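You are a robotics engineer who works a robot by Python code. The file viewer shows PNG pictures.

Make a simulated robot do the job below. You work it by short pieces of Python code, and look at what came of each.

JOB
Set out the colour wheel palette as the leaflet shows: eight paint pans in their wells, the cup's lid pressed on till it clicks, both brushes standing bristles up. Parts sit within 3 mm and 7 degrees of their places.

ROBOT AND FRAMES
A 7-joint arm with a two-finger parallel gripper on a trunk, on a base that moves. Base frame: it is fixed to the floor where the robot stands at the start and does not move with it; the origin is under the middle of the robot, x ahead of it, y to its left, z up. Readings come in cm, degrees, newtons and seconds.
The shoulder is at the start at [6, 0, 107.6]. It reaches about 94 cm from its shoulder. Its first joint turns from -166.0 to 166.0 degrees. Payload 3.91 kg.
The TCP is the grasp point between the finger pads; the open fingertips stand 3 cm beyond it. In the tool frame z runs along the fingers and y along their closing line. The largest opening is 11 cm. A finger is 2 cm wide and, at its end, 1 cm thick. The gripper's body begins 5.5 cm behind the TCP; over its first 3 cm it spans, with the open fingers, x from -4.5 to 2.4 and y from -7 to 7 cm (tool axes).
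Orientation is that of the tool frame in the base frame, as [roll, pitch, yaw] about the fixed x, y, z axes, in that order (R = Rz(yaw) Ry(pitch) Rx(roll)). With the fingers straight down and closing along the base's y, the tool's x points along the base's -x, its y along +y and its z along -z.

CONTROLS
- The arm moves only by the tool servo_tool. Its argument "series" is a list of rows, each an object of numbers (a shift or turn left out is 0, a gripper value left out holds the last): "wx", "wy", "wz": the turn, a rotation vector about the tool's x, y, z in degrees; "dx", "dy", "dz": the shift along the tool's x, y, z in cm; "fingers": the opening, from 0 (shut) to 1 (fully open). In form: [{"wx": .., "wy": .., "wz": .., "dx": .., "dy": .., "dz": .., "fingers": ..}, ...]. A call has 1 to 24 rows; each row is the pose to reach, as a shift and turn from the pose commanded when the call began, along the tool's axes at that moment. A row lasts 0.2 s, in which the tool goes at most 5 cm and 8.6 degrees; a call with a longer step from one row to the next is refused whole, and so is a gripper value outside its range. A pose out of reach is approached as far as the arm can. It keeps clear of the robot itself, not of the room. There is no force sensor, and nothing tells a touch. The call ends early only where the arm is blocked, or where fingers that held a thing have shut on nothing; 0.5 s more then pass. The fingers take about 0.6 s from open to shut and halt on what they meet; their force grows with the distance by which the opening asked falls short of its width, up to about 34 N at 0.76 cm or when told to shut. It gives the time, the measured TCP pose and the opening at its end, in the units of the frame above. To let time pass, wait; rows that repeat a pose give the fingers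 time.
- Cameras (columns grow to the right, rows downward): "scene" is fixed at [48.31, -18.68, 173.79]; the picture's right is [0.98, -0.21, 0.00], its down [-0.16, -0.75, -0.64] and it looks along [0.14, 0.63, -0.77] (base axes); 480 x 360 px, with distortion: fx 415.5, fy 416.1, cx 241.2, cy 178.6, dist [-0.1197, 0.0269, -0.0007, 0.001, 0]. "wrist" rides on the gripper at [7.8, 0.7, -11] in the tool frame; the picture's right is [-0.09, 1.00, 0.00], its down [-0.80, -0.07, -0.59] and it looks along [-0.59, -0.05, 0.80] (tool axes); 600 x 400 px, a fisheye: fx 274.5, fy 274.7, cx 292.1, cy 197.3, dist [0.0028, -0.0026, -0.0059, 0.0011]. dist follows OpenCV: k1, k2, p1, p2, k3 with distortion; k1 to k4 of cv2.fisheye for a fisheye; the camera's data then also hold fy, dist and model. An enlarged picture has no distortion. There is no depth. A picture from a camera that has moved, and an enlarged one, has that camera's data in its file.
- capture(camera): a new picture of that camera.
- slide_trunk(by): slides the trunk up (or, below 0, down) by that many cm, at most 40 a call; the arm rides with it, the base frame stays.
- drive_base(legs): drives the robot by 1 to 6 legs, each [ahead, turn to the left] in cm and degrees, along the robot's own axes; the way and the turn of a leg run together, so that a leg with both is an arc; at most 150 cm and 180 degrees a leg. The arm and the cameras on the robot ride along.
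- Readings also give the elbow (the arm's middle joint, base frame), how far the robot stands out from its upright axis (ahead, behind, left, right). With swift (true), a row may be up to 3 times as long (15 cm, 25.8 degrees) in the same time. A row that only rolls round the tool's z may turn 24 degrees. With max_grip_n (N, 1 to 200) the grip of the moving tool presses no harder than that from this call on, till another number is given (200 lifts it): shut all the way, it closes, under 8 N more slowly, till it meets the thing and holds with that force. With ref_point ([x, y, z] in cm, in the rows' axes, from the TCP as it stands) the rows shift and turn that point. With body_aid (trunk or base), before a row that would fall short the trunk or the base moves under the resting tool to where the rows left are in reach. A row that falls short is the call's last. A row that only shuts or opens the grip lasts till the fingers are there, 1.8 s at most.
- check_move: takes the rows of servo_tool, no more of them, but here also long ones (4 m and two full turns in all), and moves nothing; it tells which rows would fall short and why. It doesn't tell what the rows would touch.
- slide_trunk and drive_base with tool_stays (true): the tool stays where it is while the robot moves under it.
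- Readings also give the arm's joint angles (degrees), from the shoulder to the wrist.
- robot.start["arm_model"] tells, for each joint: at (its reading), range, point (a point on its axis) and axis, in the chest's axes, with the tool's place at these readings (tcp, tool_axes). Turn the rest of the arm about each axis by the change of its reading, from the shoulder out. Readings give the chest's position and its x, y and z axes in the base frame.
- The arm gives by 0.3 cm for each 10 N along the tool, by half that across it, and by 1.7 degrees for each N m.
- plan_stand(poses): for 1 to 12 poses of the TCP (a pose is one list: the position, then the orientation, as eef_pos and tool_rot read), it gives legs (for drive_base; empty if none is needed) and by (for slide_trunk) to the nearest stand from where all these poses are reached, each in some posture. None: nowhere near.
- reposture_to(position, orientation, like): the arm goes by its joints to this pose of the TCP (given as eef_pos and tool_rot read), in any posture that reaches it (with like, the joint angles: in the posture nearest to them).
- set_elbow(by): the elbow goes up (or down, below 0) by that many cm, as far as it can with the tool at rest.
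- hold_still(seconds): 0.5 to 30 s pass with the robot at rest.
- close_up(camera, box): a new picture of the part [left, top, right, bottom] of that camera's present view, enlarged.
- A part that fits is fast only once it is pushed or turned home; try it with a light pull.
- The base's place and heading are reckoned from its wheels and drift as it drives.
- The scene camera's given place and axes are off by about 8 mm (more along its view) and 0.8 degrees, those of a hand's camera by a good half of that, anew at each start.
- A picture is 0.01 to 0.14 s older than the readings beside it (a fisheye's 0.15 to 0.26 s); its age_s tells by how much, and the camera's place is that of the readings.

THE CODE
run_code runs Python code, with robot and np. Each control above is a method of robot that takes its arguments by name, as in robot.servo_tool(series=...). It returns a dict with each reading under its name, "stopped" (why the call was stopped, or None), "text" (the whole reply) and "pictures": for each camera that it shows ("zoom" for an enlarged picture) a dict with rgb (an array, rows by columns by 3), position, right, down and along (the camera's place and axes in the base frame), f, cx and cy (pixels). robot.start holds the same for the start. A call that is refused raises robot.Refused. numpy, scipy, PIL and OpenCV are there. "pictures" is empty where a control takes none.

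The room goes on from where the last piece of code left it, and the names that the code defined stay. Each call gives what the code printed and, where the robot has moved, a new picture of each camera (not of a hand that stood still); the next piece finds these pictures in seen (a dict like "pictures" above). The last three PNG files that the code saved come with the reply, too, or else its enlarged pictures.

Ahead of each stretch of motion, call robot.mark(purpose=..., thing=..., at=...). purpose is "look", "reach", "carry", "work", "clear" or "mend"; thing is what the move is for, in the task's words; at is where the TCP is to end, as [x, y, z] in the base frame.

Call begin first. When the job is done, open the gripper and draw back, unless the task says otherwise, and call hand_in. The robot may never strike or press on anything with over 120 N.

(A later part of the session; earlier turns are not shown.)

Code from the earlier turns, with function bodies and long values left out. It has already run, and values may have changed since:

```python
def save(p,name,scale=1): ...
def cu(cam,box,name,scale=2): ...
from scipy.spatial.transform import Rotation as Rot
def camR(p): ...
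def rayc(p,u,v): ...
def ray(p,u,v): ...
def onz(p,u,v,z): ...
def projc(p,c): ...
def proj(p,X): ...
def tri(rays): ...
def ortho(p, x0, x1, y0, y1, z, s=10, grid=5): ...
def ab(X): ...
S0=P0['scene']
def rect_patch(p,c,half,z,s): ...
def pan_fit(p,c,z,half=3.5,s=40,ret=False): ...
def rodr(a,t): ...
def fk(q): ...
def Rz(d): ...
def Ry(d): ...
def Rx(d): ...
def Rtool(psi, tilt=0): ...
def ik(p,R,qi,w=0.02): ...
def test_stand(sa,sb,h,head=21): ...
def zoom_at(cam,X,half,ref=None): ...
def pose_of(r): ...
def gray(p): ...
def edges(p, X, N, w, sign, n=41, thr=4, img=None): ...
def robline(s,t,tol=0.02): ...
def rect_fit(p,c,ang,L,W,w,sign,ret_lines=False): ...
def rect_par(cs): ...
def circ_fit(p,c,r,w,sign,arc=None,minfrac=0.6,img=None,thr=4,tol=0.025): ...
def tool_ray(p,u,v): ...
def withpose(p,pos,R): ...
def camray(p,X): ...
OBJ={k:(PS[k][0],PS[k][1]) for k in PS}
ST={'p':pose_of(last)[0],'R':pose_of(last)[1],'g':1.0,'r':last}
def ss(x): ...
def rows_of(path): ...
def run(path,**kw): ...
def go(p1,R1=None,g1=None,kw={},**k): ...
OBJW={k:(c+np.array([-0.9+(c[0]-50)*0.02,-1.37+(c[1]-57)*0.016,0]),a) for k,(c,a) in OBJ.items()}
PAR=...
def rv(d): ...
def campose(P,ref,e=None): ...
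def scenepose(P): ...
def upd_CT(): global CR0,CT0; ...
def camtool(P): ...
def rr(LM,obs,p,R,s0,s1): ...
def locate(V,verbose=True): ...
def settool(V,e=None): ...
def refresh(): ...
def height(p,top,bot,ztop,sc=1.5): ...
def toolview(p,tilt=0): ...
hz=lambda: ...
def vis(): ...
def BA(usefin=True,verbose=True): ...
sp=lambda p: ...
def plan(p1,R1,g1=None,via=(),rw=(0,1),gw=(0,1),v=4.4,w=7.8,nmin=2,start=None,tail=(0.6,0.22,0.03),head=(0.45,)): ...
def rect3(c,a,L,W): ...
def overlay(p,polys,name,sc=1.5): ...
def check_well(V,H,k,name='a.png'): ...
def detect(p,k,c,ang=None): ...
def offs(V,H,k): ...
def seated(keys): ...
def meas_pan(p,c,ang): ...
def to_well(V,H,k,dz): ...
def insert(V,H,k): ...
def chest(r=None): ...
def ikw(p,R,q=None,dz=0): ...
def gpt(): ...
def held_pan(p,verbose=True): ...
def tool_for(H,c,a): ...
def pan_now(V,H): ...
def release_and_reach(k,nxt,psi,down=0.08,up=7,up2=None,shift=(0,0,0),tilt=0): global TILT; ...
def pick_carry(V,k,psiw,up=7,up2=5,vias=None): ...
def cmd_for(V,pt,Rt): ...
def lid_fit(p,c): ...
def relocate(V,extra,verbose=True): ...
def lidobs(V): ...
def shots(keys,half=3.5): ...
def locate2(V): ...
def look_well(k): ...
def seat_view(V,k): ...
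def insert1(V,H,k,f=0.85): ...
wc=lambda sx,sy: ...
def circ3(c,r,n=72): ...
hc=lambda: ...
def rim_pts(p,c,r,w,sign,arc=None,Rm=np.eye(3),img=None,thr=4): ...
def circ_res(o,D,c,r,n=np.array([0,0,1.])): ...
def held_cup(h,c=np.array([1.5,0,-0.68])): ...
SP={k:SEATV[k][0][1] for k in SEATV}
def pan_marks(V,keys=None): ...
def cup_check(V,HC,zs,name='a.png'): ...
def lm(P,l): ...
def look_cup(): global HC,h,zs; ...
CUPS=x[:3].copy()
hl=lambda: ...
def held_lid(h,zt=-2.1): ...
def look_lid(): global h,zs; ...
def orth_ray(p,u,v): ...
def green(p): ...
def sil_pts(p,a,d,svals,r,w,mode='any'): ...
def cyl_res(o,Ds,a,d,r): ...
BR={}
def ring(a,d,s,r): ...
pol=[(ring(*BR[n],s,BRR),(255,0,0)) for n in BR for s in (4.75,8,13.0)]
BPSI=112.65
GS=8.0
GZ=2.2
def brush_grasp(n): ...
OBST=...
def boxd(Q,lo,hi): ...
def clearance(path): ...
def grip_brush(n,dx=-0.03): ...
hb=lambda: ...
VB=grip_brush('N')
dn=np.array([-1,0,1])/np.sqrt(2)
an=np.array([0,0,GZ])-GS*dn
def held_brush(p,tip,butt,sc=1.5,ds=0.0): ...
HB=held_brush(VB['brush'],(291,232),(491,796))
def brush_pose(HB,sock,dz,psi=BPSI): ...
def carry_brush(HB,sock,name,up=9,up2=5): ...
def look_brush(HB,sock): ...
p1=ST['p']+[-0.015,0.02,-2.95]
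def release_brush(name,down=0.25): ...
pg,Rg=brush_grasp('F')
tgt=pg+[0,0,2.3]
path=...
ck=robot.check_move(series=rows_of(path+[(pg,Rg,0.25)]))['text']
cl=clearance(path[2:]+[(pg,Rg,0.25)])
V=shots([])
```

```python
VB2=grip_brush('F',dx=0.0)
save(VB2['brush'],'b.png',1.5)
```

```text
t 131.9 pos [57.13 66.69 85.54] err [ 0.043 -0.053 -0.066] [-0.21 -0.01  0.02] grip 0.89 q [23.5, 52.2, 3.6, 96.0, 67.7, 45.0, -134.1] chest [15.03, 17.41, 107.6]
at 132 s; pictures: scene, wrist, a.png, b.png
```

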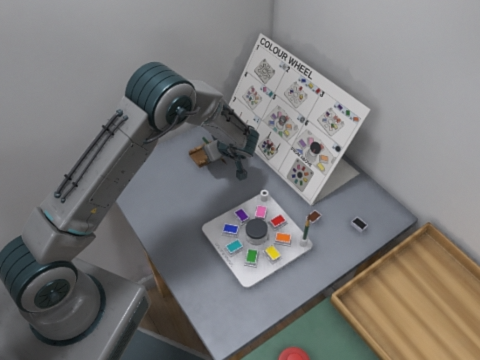

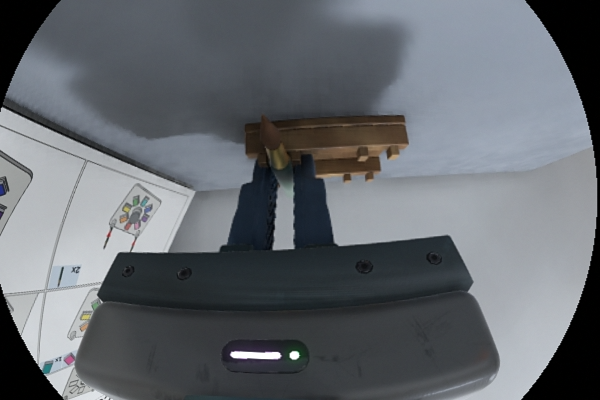

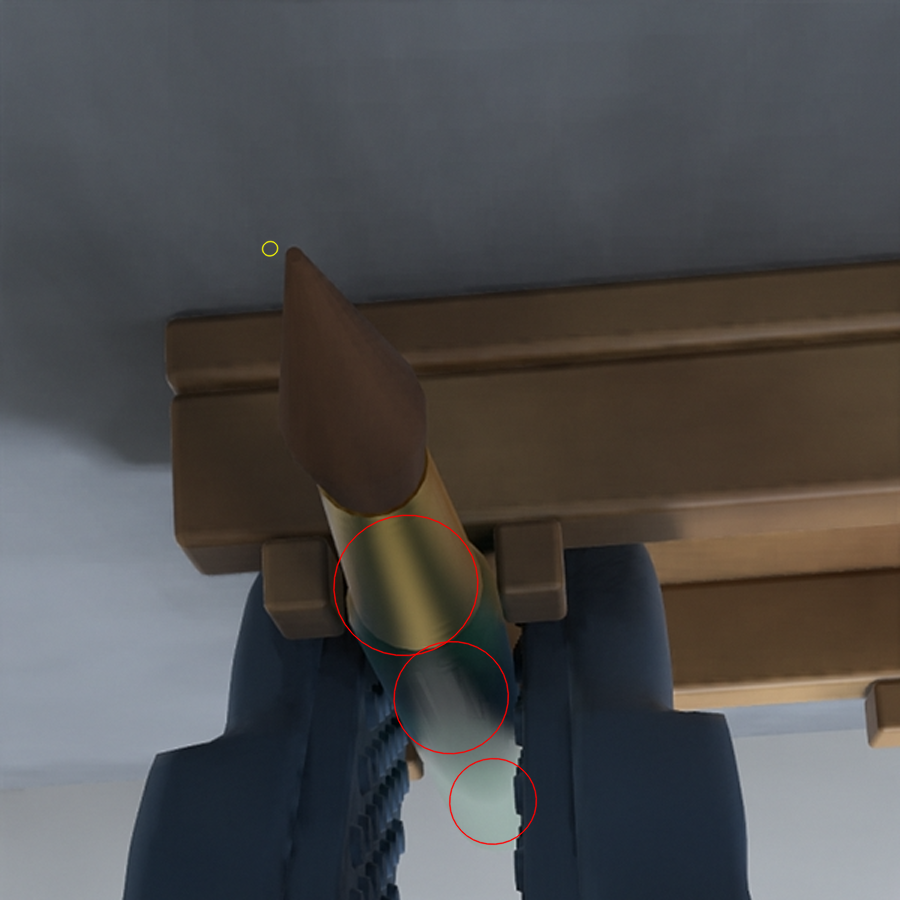

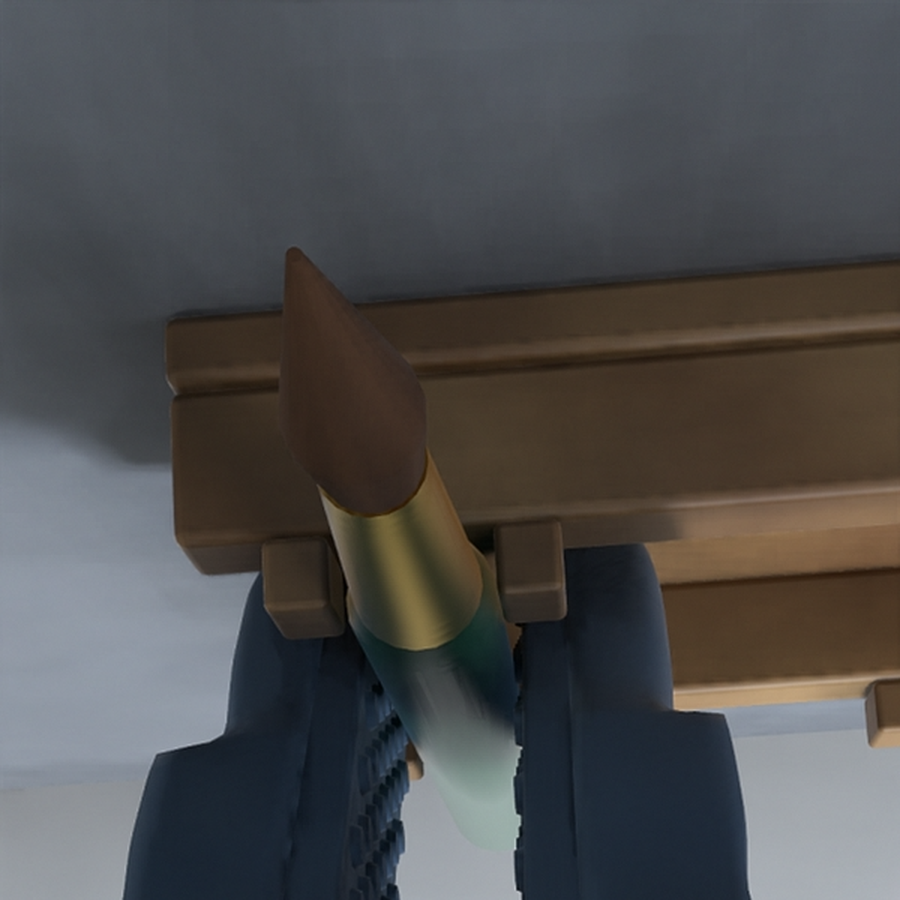

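```python
HB2=held_brush(VB2['brush'],(293,252),(494,808),ds=0.12)
carry_brush(HB2,'sockL','second brush',up=9,up2=4)
V,o=look_brush(HB2,'sockL')
```

```text
tip [ 5.55  -0.003 -3.394] butt [-3.696 -0.075  5.745] nominal [ 5.657  0.    -3.457] [-3.536  0.     5.736] lean [ 0.224 -0.332  0.224]
17 every row is in reach {'cup': (8.2, 'f1', 16), 'sockL': (4.4, 'cam', 0), 'sockR': (15.6, 'f2', 16), 'leaflet': (7.3, 'body', 0), 'wall': (10.5, 'wrist', 12), 'brushR': (14.7, 'f2', 16)}
{'cup': np.float64(9.0), 'sockR': np.float64(15.7), 'leaflet': np.float64(10.4), 'wall': np.float64(6.9), 'brushR': np.float64(15.8)}
butt z [np.float64(85.4), np.float64(87.7), np.float64(88.6), np.float64(88.8), np.float64(88.8), np.float64(88.7), np.float64(88.6), np.float64(88.5), np.float64(88.3), np.float64(88.3), np.float64(88.2), np.float64(88.1), np.float64(88.0), np.float64(87.5), np.float64(86.7), np.float64(86.5), np.float64(86.5)]
t 135.4 pos [66.69 48.55 93.29] err [ 0.003 -0.127  0.142] [-0.13  0.13 -0.05] grip 0.9 q [-16.7, 60.0, -48.9, 86.6, -3.1, 59.2, -73.6] chest [15.01, 17.5, 107.55]
seen ['black', 'brown'] rms 0.29 e [-0.082  0.046 -0.002  0.015  0.011  0.069] 
 tool [66.73  48.594 93.229] vs cmd [ 0.043 -0.083  0.082] [-0.031  0.215 -0.004]
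pans ['green', 'yellow', 'red', 'orange', 'blue', 'purple', 'pink', 'teal']
e [-0.089  0.032 -0.001  0.043 -0.006  0.064] rms 0.35825781177714006 vs cmd [ 0.041 -0.091  0.082]
butt - socket top [ 0.067 -0.091  0.78 ] dir [-0.003 -0.    -1.   ]
at 136 s; pictures: scene, wrist, a.png, b.png
```

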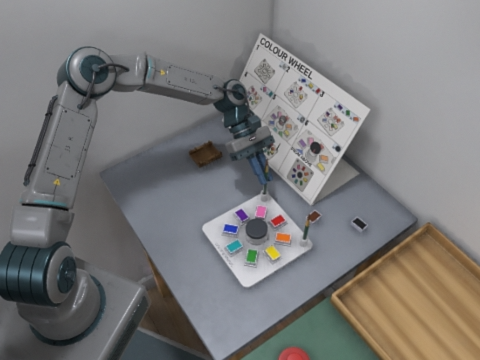

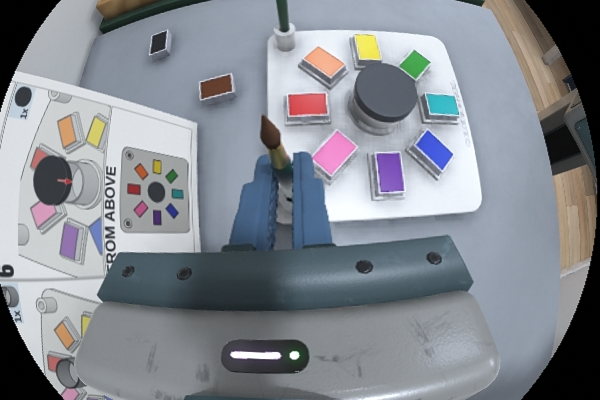

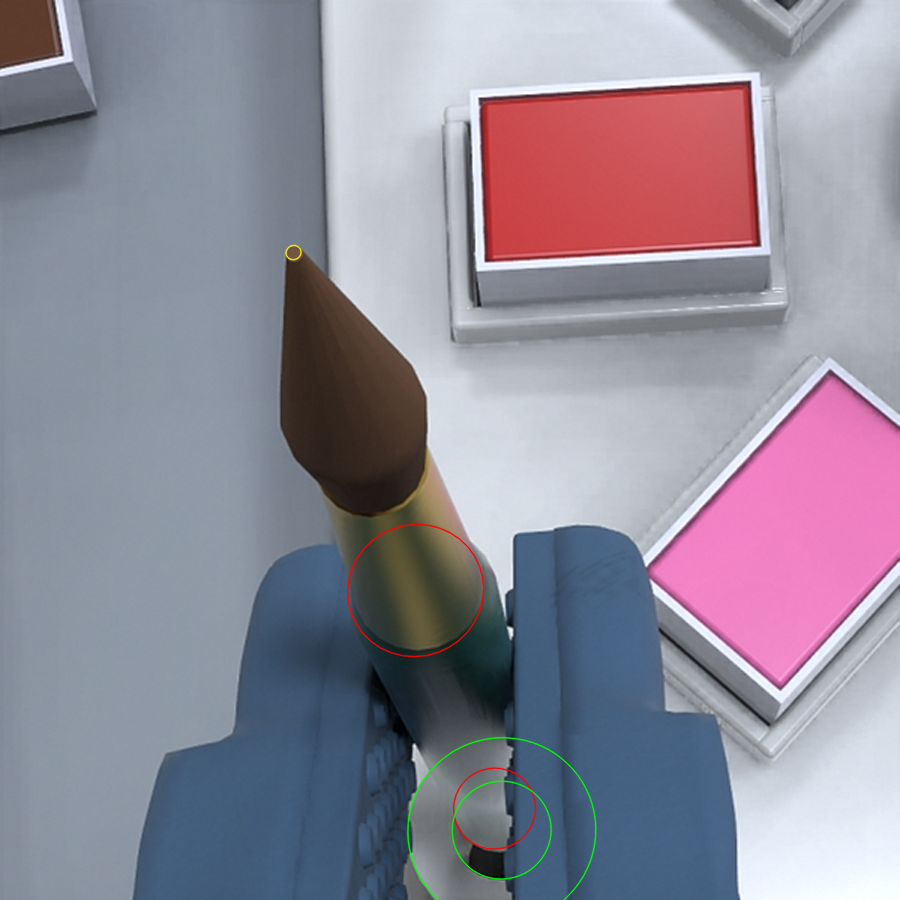

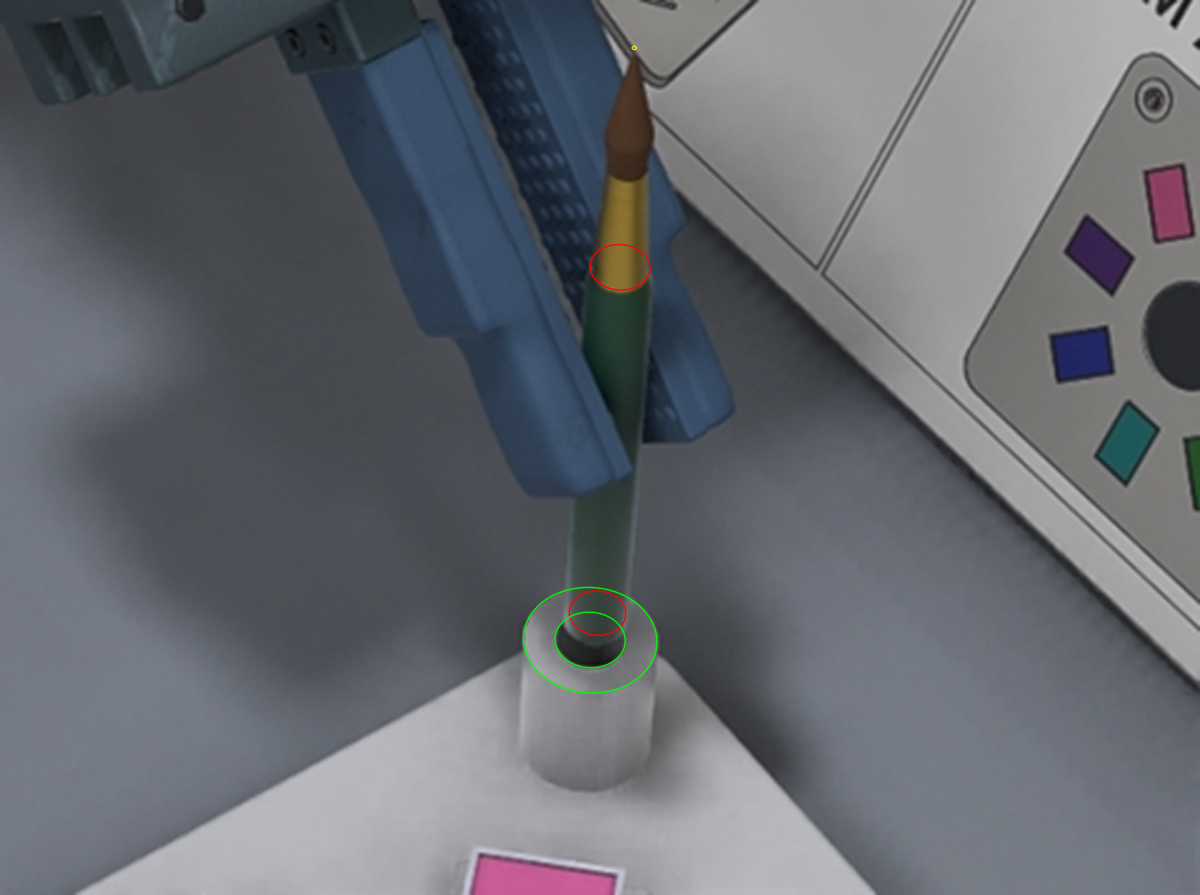

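```python
VF1=V
p1=ST['p']+[-0.045,0.075,-3.05]
go(p1,None,via=[np.r_[p1[:2],ST['p'][2]]]*2,head=(0.15,0.45,0.9,1,1),tail=(0.7,0.25,0.02))
V,o=look_brush(HB2,'sockL')
```

```text
t 137.6 pos [66.64 48.82 90.07] err [-0.002  0.068 -0.028] [-0.13  0.13 -0.05] grip 0.9 q [-16.1, 62.8, -47.3, 86.4, -2.4, 57.2, -71.8] chest [15.02, 17.5, 107.55]
seen ['black', 'brown'] rms 0.24 e [-0.017 -0.032  0.052 -0.05  -0.06   0.012] 
 tool [66.648 48.726 90.218] vs cmd [ 0.006 -0.027  0.12 ] [-0.076  0.076 -0.001]
pans ['yellow', 'red', 'orange', 'blue', 'purple', 'pink', 'teal']
e [-0.035 -0.045  0.096  0.027 -0.05   0.005] rms 0.3605983556082389 vs cmd [-0.015 -0.022  0.162]
butt - socket top [-0.02   0.053 -2.189] dir [-0.001  0.    -1.   ]
at 138 s; pictures: scene, wrist, a.png, b.png
```

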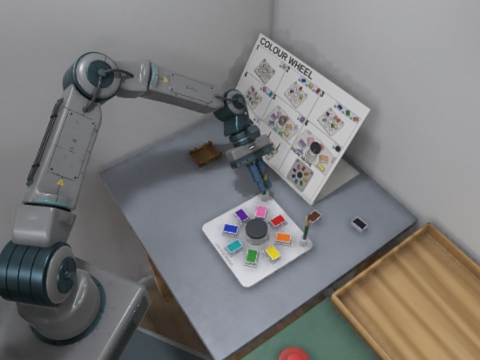

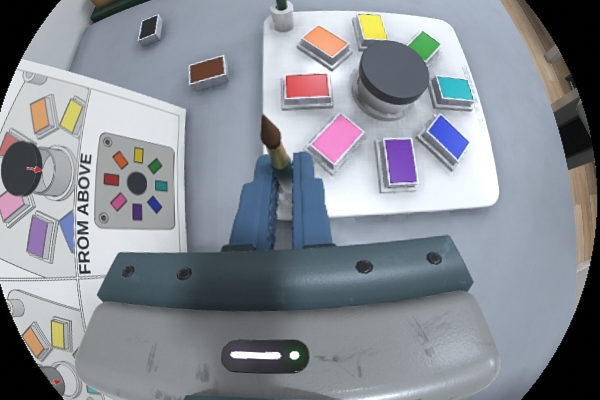

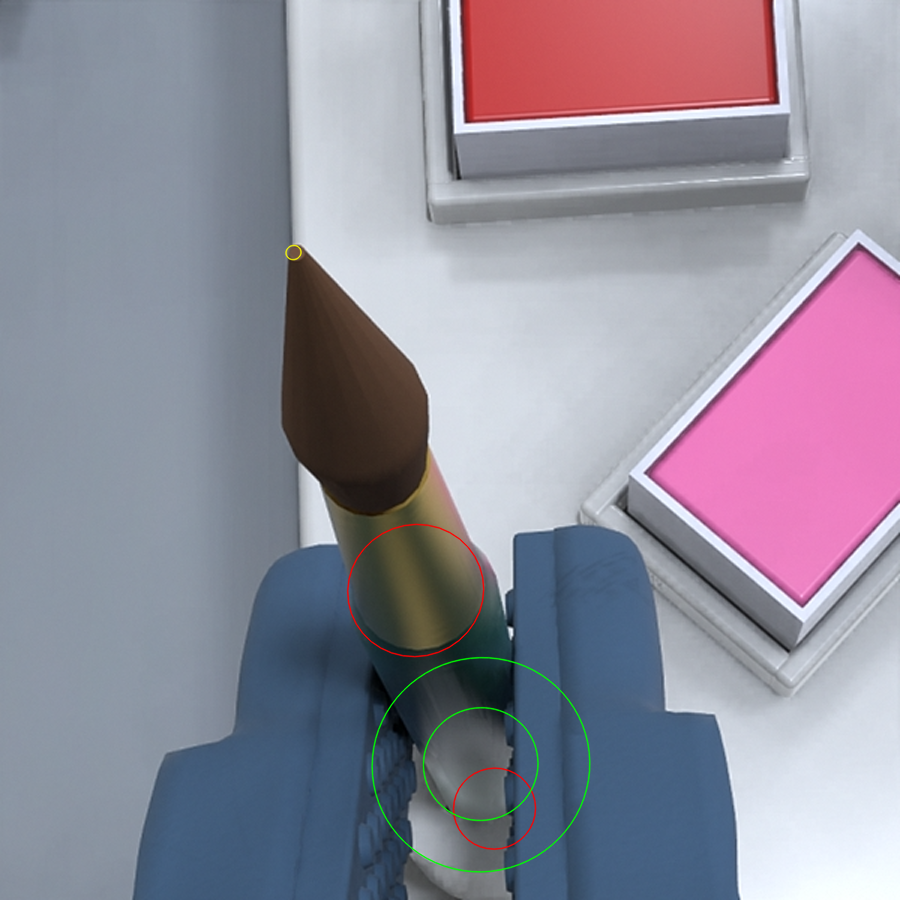

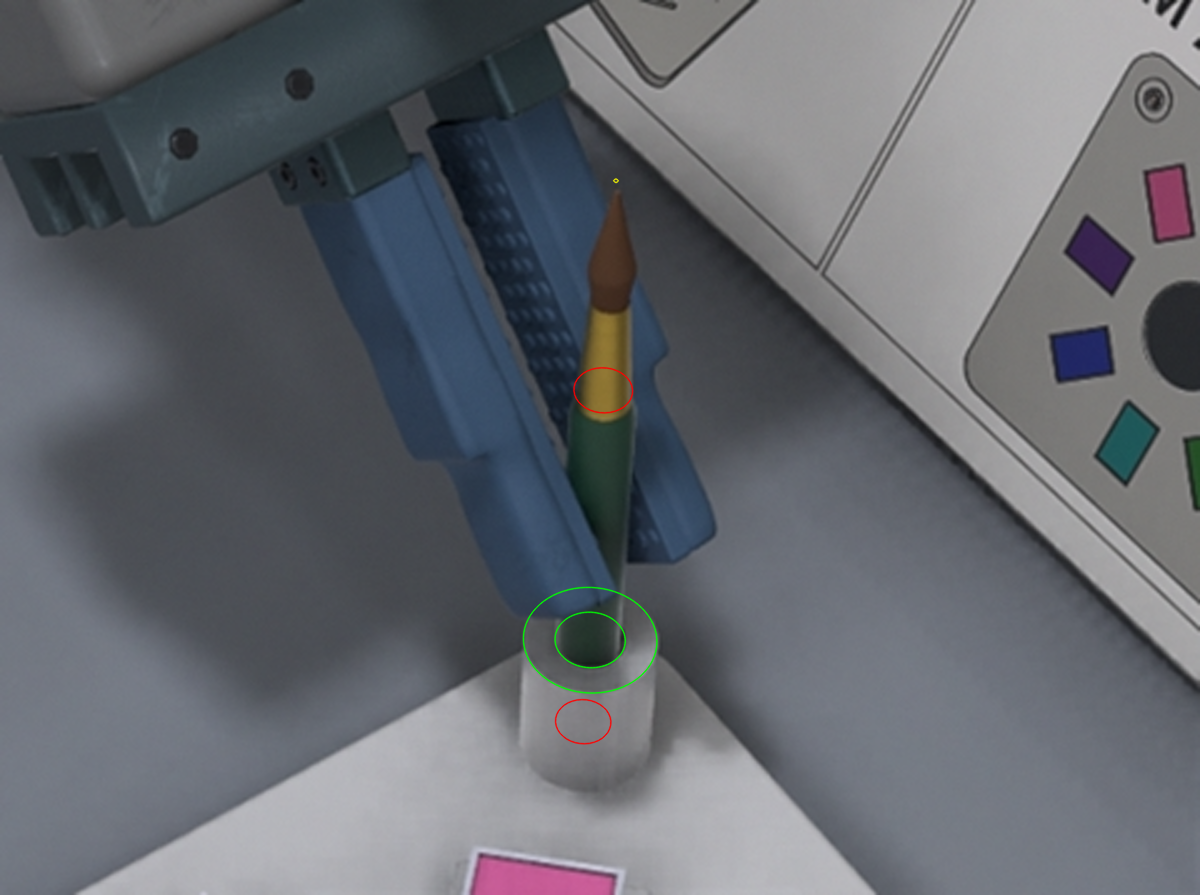

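```python
OBST['brushL']=np.vstack([circ3(OBJW['sockL'][0]+[0,0,z],0.5+0.05*z,8) for z in np.arange(0,11,0.7)])
release_brush('second brush',down=0.2)
tgt=np.array([57,56,103.])
path=plan(tgt,Rtool(125,-45),1.0,via=[ST['p']-8*ST['R'][:,2]],rw=(0.3,1.0),gw=(0.3,0.9),head=(0.35,0.7))
ck=robot.check_move(series=rows_of(path))['text']; cl=clearance(path[2:]); print(len(path),ck,cl)
assert 'short' not in ck and min(v[0] for v in cl.values())>1.5
robot.mark(purpose='clear',thing='second brush',at=tgt.tolist())
run(path); ST['r']=robot.hold_still(seconds=1.0)
V=shots(['brown','black']); locate(V); relocate(V,pan_marks(V))
zf=zoom_at('scene',OBJ['centre'][0]+[2,2,4],14,S0); save(zf,'a.png',2.5)
wf=zoom_at('wrist',OBJW['centre'][0]+[3,2,4],14,V['ref']); save(wf,'b.png',1.8)
```

```text
t 138.1 pos [66.64 48.78 90.06] err [-0.002  0.028  0.162] [ 0.02  0.04 -0.1 ] grip 0.9 q [-16.0, 62.8, -47.3, 86.4, -2.4, 57.1, -71.8] chest [15.0, 17.49, 107.55]
t 138.7 pos [66.63 48.79 89.9 ] err [-0.012  0.038  0.002] [-0.1   0.07 -0.08] grip 2.59 q [-16.0, 62.9, -47.2, 86.4, -2.4, 57.1, -71.7] chest [15.01, 17.49, 107.54]
8 every row is in reach {'cup': (11.8, 'f1', 0), 'sockL': (8.0, 'f2', 0), 'sockR': (21.2, 'f2', 0), 'leaflet': (10.9, 'f2', 0), 'wall': (0.6, 'wrist', 4), 'brushR': (19.7, 'f2', 0), 'brushL': (3.1, 'f2', 0)}
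Traceback (most recent call last):
  File "code75", line 7, in <module>
    assert 'short' not in ck and min(v[0] for v in cl.values())>1.5
           ^^^^^^^^^^^^^^^^^^^^^^^^^^^^^^^^^^^^^^^^^^^^^^^^^^^^^^^^
AssertionError
at 139 s; pictures: scene, wrist
```

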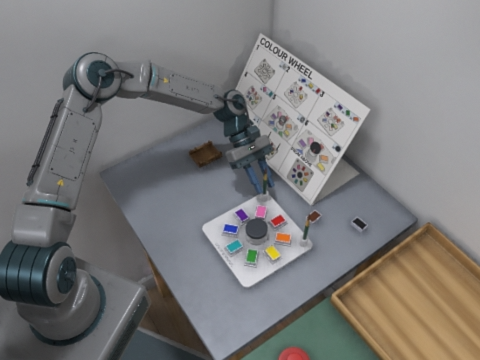

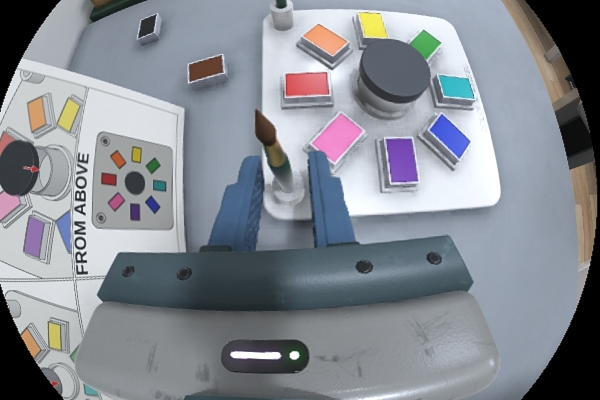

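```python
tgt=np.array([57,52,105.])
path=plan(tgt,Rtool(BPSI,-20),1.0,via=[ST['p']-7*ST['R'][:,2]],rw=(0.2,1.0),gw=(0.3,0.9),head=(0.35,0.7))
ck=robot.check_move(series=rows_of(path))['text']; cl=clearance(path[2:]); print(len(path),ck,cl)
assert 'short' not in ck and min(v[0] for v in cl.values())>1.5
robot.mark(purpose='clear',thing='second brush',at=tgt.tolist())
run(path); ST['r']=robot.hold_still(seconds=1.0)
V=shots(['brown','black']); locate(V); relocate(V,pan_marks(V))
zf=zoom_at('scene',OBJ['centre'][0]+[2,2,4],14,S0); save(zf,'a.png',2.5)
wf=zoom_at('wrist',OBJW['centre'][0]+[3,2,4],14,V['ref']); save(wf,'b.png',1.8)
```

```text
8 every row is in reach {'cup': (11.6, 'f1', 0), 'sockL': (8.4, 'f2', 0), 'sockR': (20.9, 'f2', 0), 'leaflet': (11.6, 'f2', 0), 'wall': (9.4, 'wrist', 0), 'brushR': (19.1, 'f2', 0), 'brushL': (2.4, 'f2', 0)}
t 140.6 pos [ 56.97  51.89 104.87] err [-0.03 -0.11 -0.13] [-0.   -0.    0.05] grip 10.96 q [-23.3, 32.3, -47.1, 98.6, 4.1, 62.9, -78.8] chest [15.01, 17.49, 107.55]
seen ['brown'] rms 0.48 e [-0.08  -0.02  -0.059 -0.002  0.141 -0.016] 
 tool [ 57.106  51.799 105.014] vs cmd [ 0.106 -0.201  0.014] [-0.037  0.167  0.008]
pans ['red', 'blue', 'purple', 'pink', 'teal']
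e [-0.163 -0.063 -0.091  0.03   0.031  0.047] rms 0.3620146425483649 vs cmd [ 0.044 -0.237 -0.017]
at 142 s; pictures: scene, wrist, a.png, b.png
```

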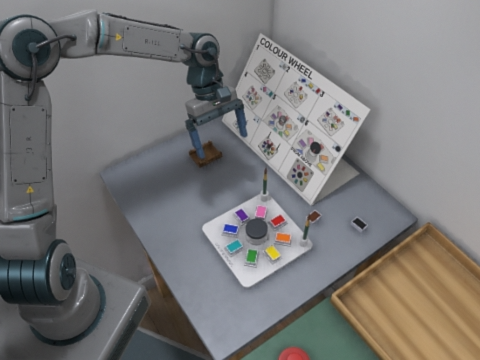

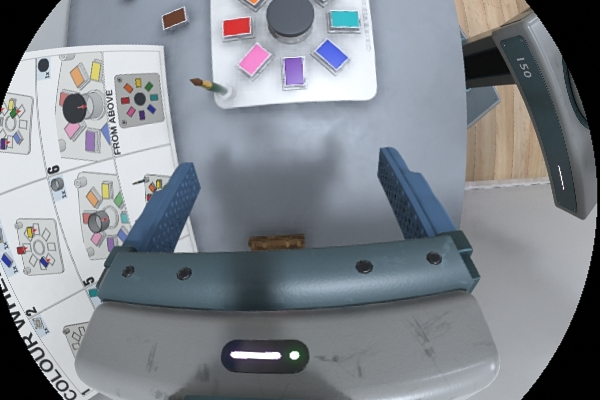

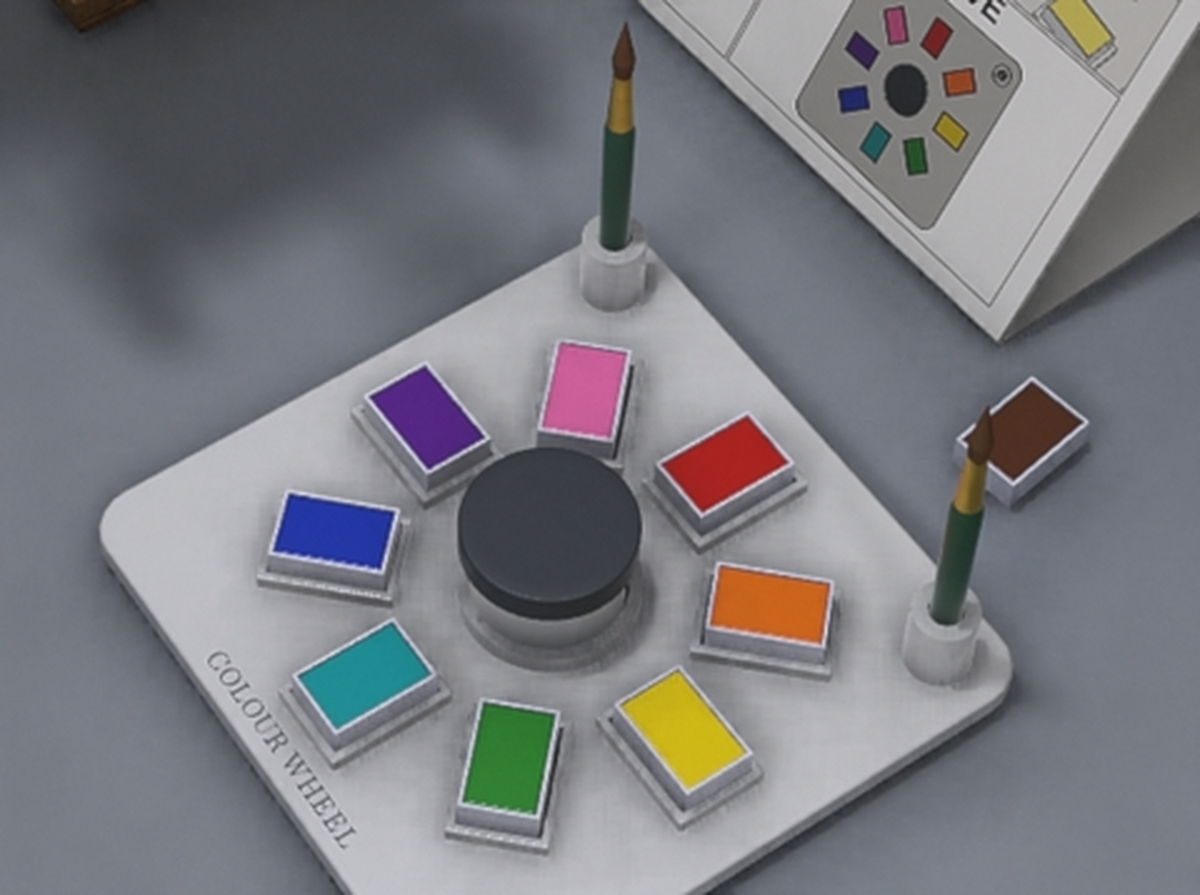

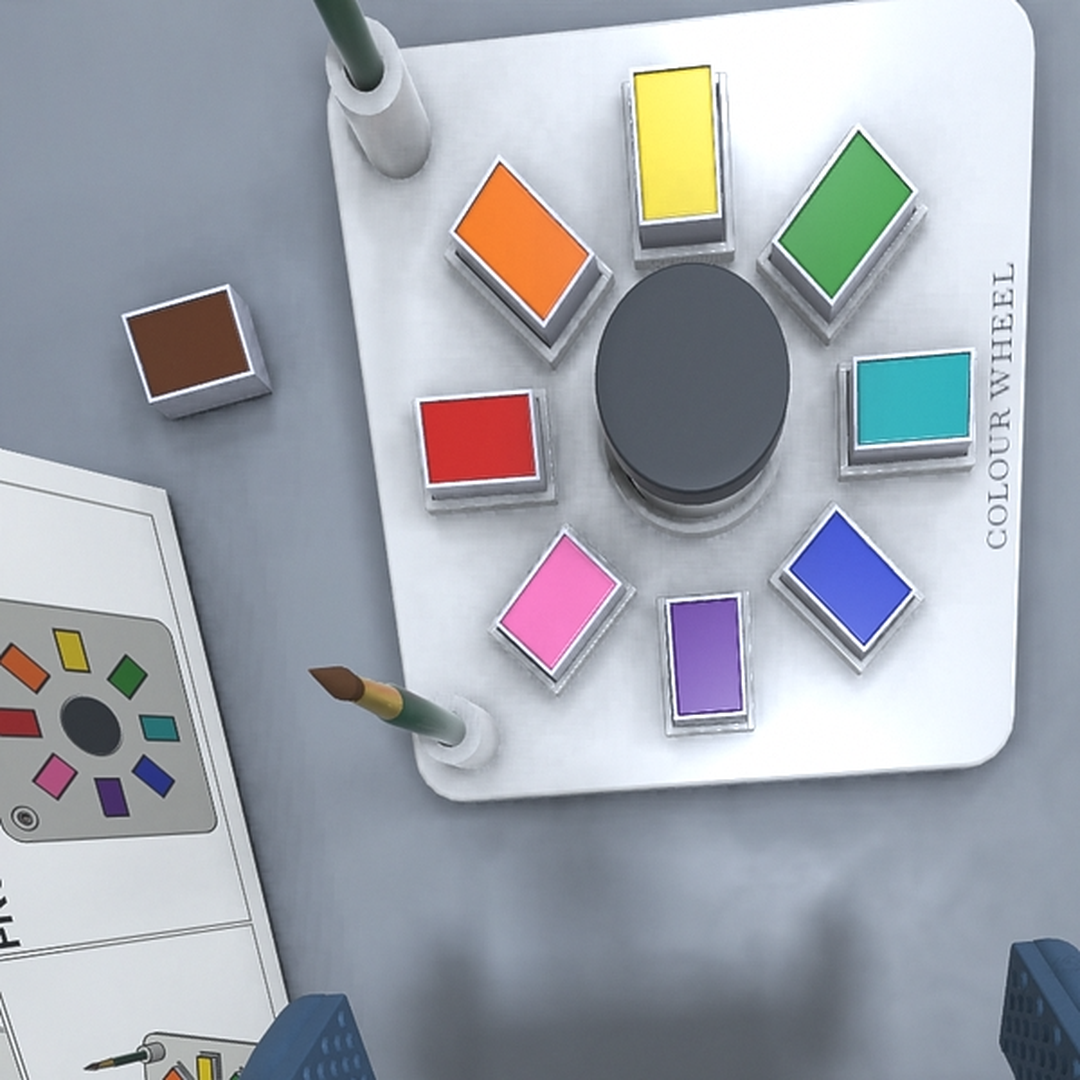

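```python
ps=sp(zf); pw=withpose(wf,*V['pose'])
def uray(p,X): d=X-p['position']; return p['position'],d/np.linalg.norm(d)
for k in SP:
    c,a=OBJW['W'+k]; z=sp(zoom_at('scene',OBJ['W'+k][0],8,S0))
    c1=rect_fit(z,*rect_par(SP[k]),0.15,1); c2=rect_fit(pw,*rect_par(SP[k]),0.15,1)
    if c2 is None: print(k,'not fitted'); continue
    X=c2.mean(0) if c1 is None else tri([uray(z,c1.mean(0)),uray(pw,c2.mean(0))])[0]
    print(k,(X-c).round(2),round((rect_par(c2)[1]-a+90)%180-90,1),'' if c1 is not None else '(one view)')
c=CUPS+[-0.1,0,0.25]; X,e=tri([uray(p,lid_fit(p,c)[0]) for p in (ps,pw)]); print('lid',X-np.r_[OBJW['centre'][0][:2],CUPS[2]],e)
X,e=tri([ray(ps,626/2.5,22/2.5),ray(pw,309/1.8,671/1.8)]); d=X-OBJW['sockL'][0]; print('left brush tip',d,e,np.degrees(np.arctan2(np.hypot(*d[:2]),d[2])))
X=onz(ps,988/2.5,407/2.5,X[2]); d=X-OBJW['sockR'][0]; print('right brush tip',d,np.degrees(np.arctan2(np.hypot(*d[:2]),d[2])))
print('right brush in wrist view',proj(pw,OBJW['sockR'][0]+d*0.12)*1.8)
```

```text
green [0.   0.06 0.97] 0.2 
yellow [ 0.05 -0.01  0.96] 0.2 
red [-0.05  0.02  0.97] -0.4 
orange [ 0.01 -0.05  0.98] -0.0 
blue [ 0.02 -0.03  0.95] -0.4 
purple [-0.01 -0.06  0.96] 0.4 
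pink [-0.06 -0.02  0.98] -0.1 
teal [ 0.01 -0.03  0.97] -0.1 
lid [-0.069 -0.027  0.3  ] [np.float64(0.008871546372967526), np.float64(0.008871546372963965)]
left brush tip [-0.014 -0.032 10.534] [np.float64(0.000885388294714608), np.float64(0.0008853882947070931)] 0.18942320150746506
right brush tip [-0.022 -0.045 10.534] 0.27232030746968544
right brush in wrist view [[345.242  26.798]]
at 142 s; pictures: 741_zoom.png, 742_zoom.png, 743_zoom.png
```

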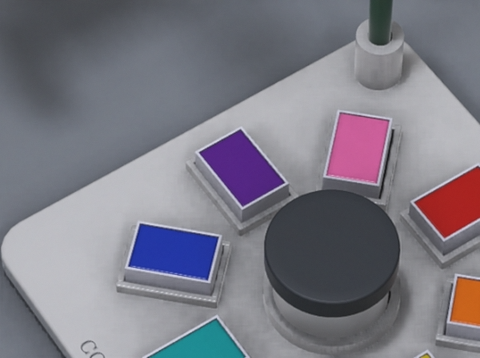

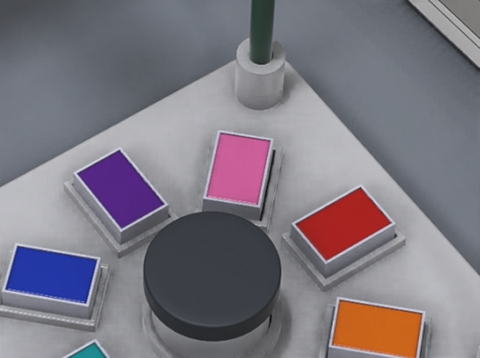

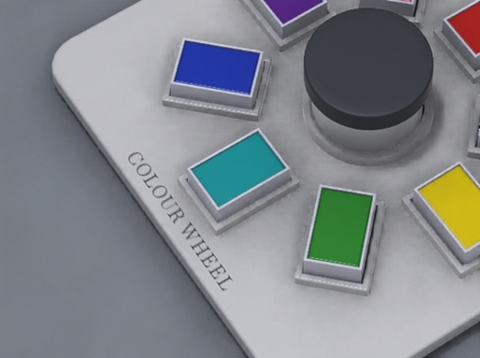

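Request:
hand_in()

```text
Handed in.
```

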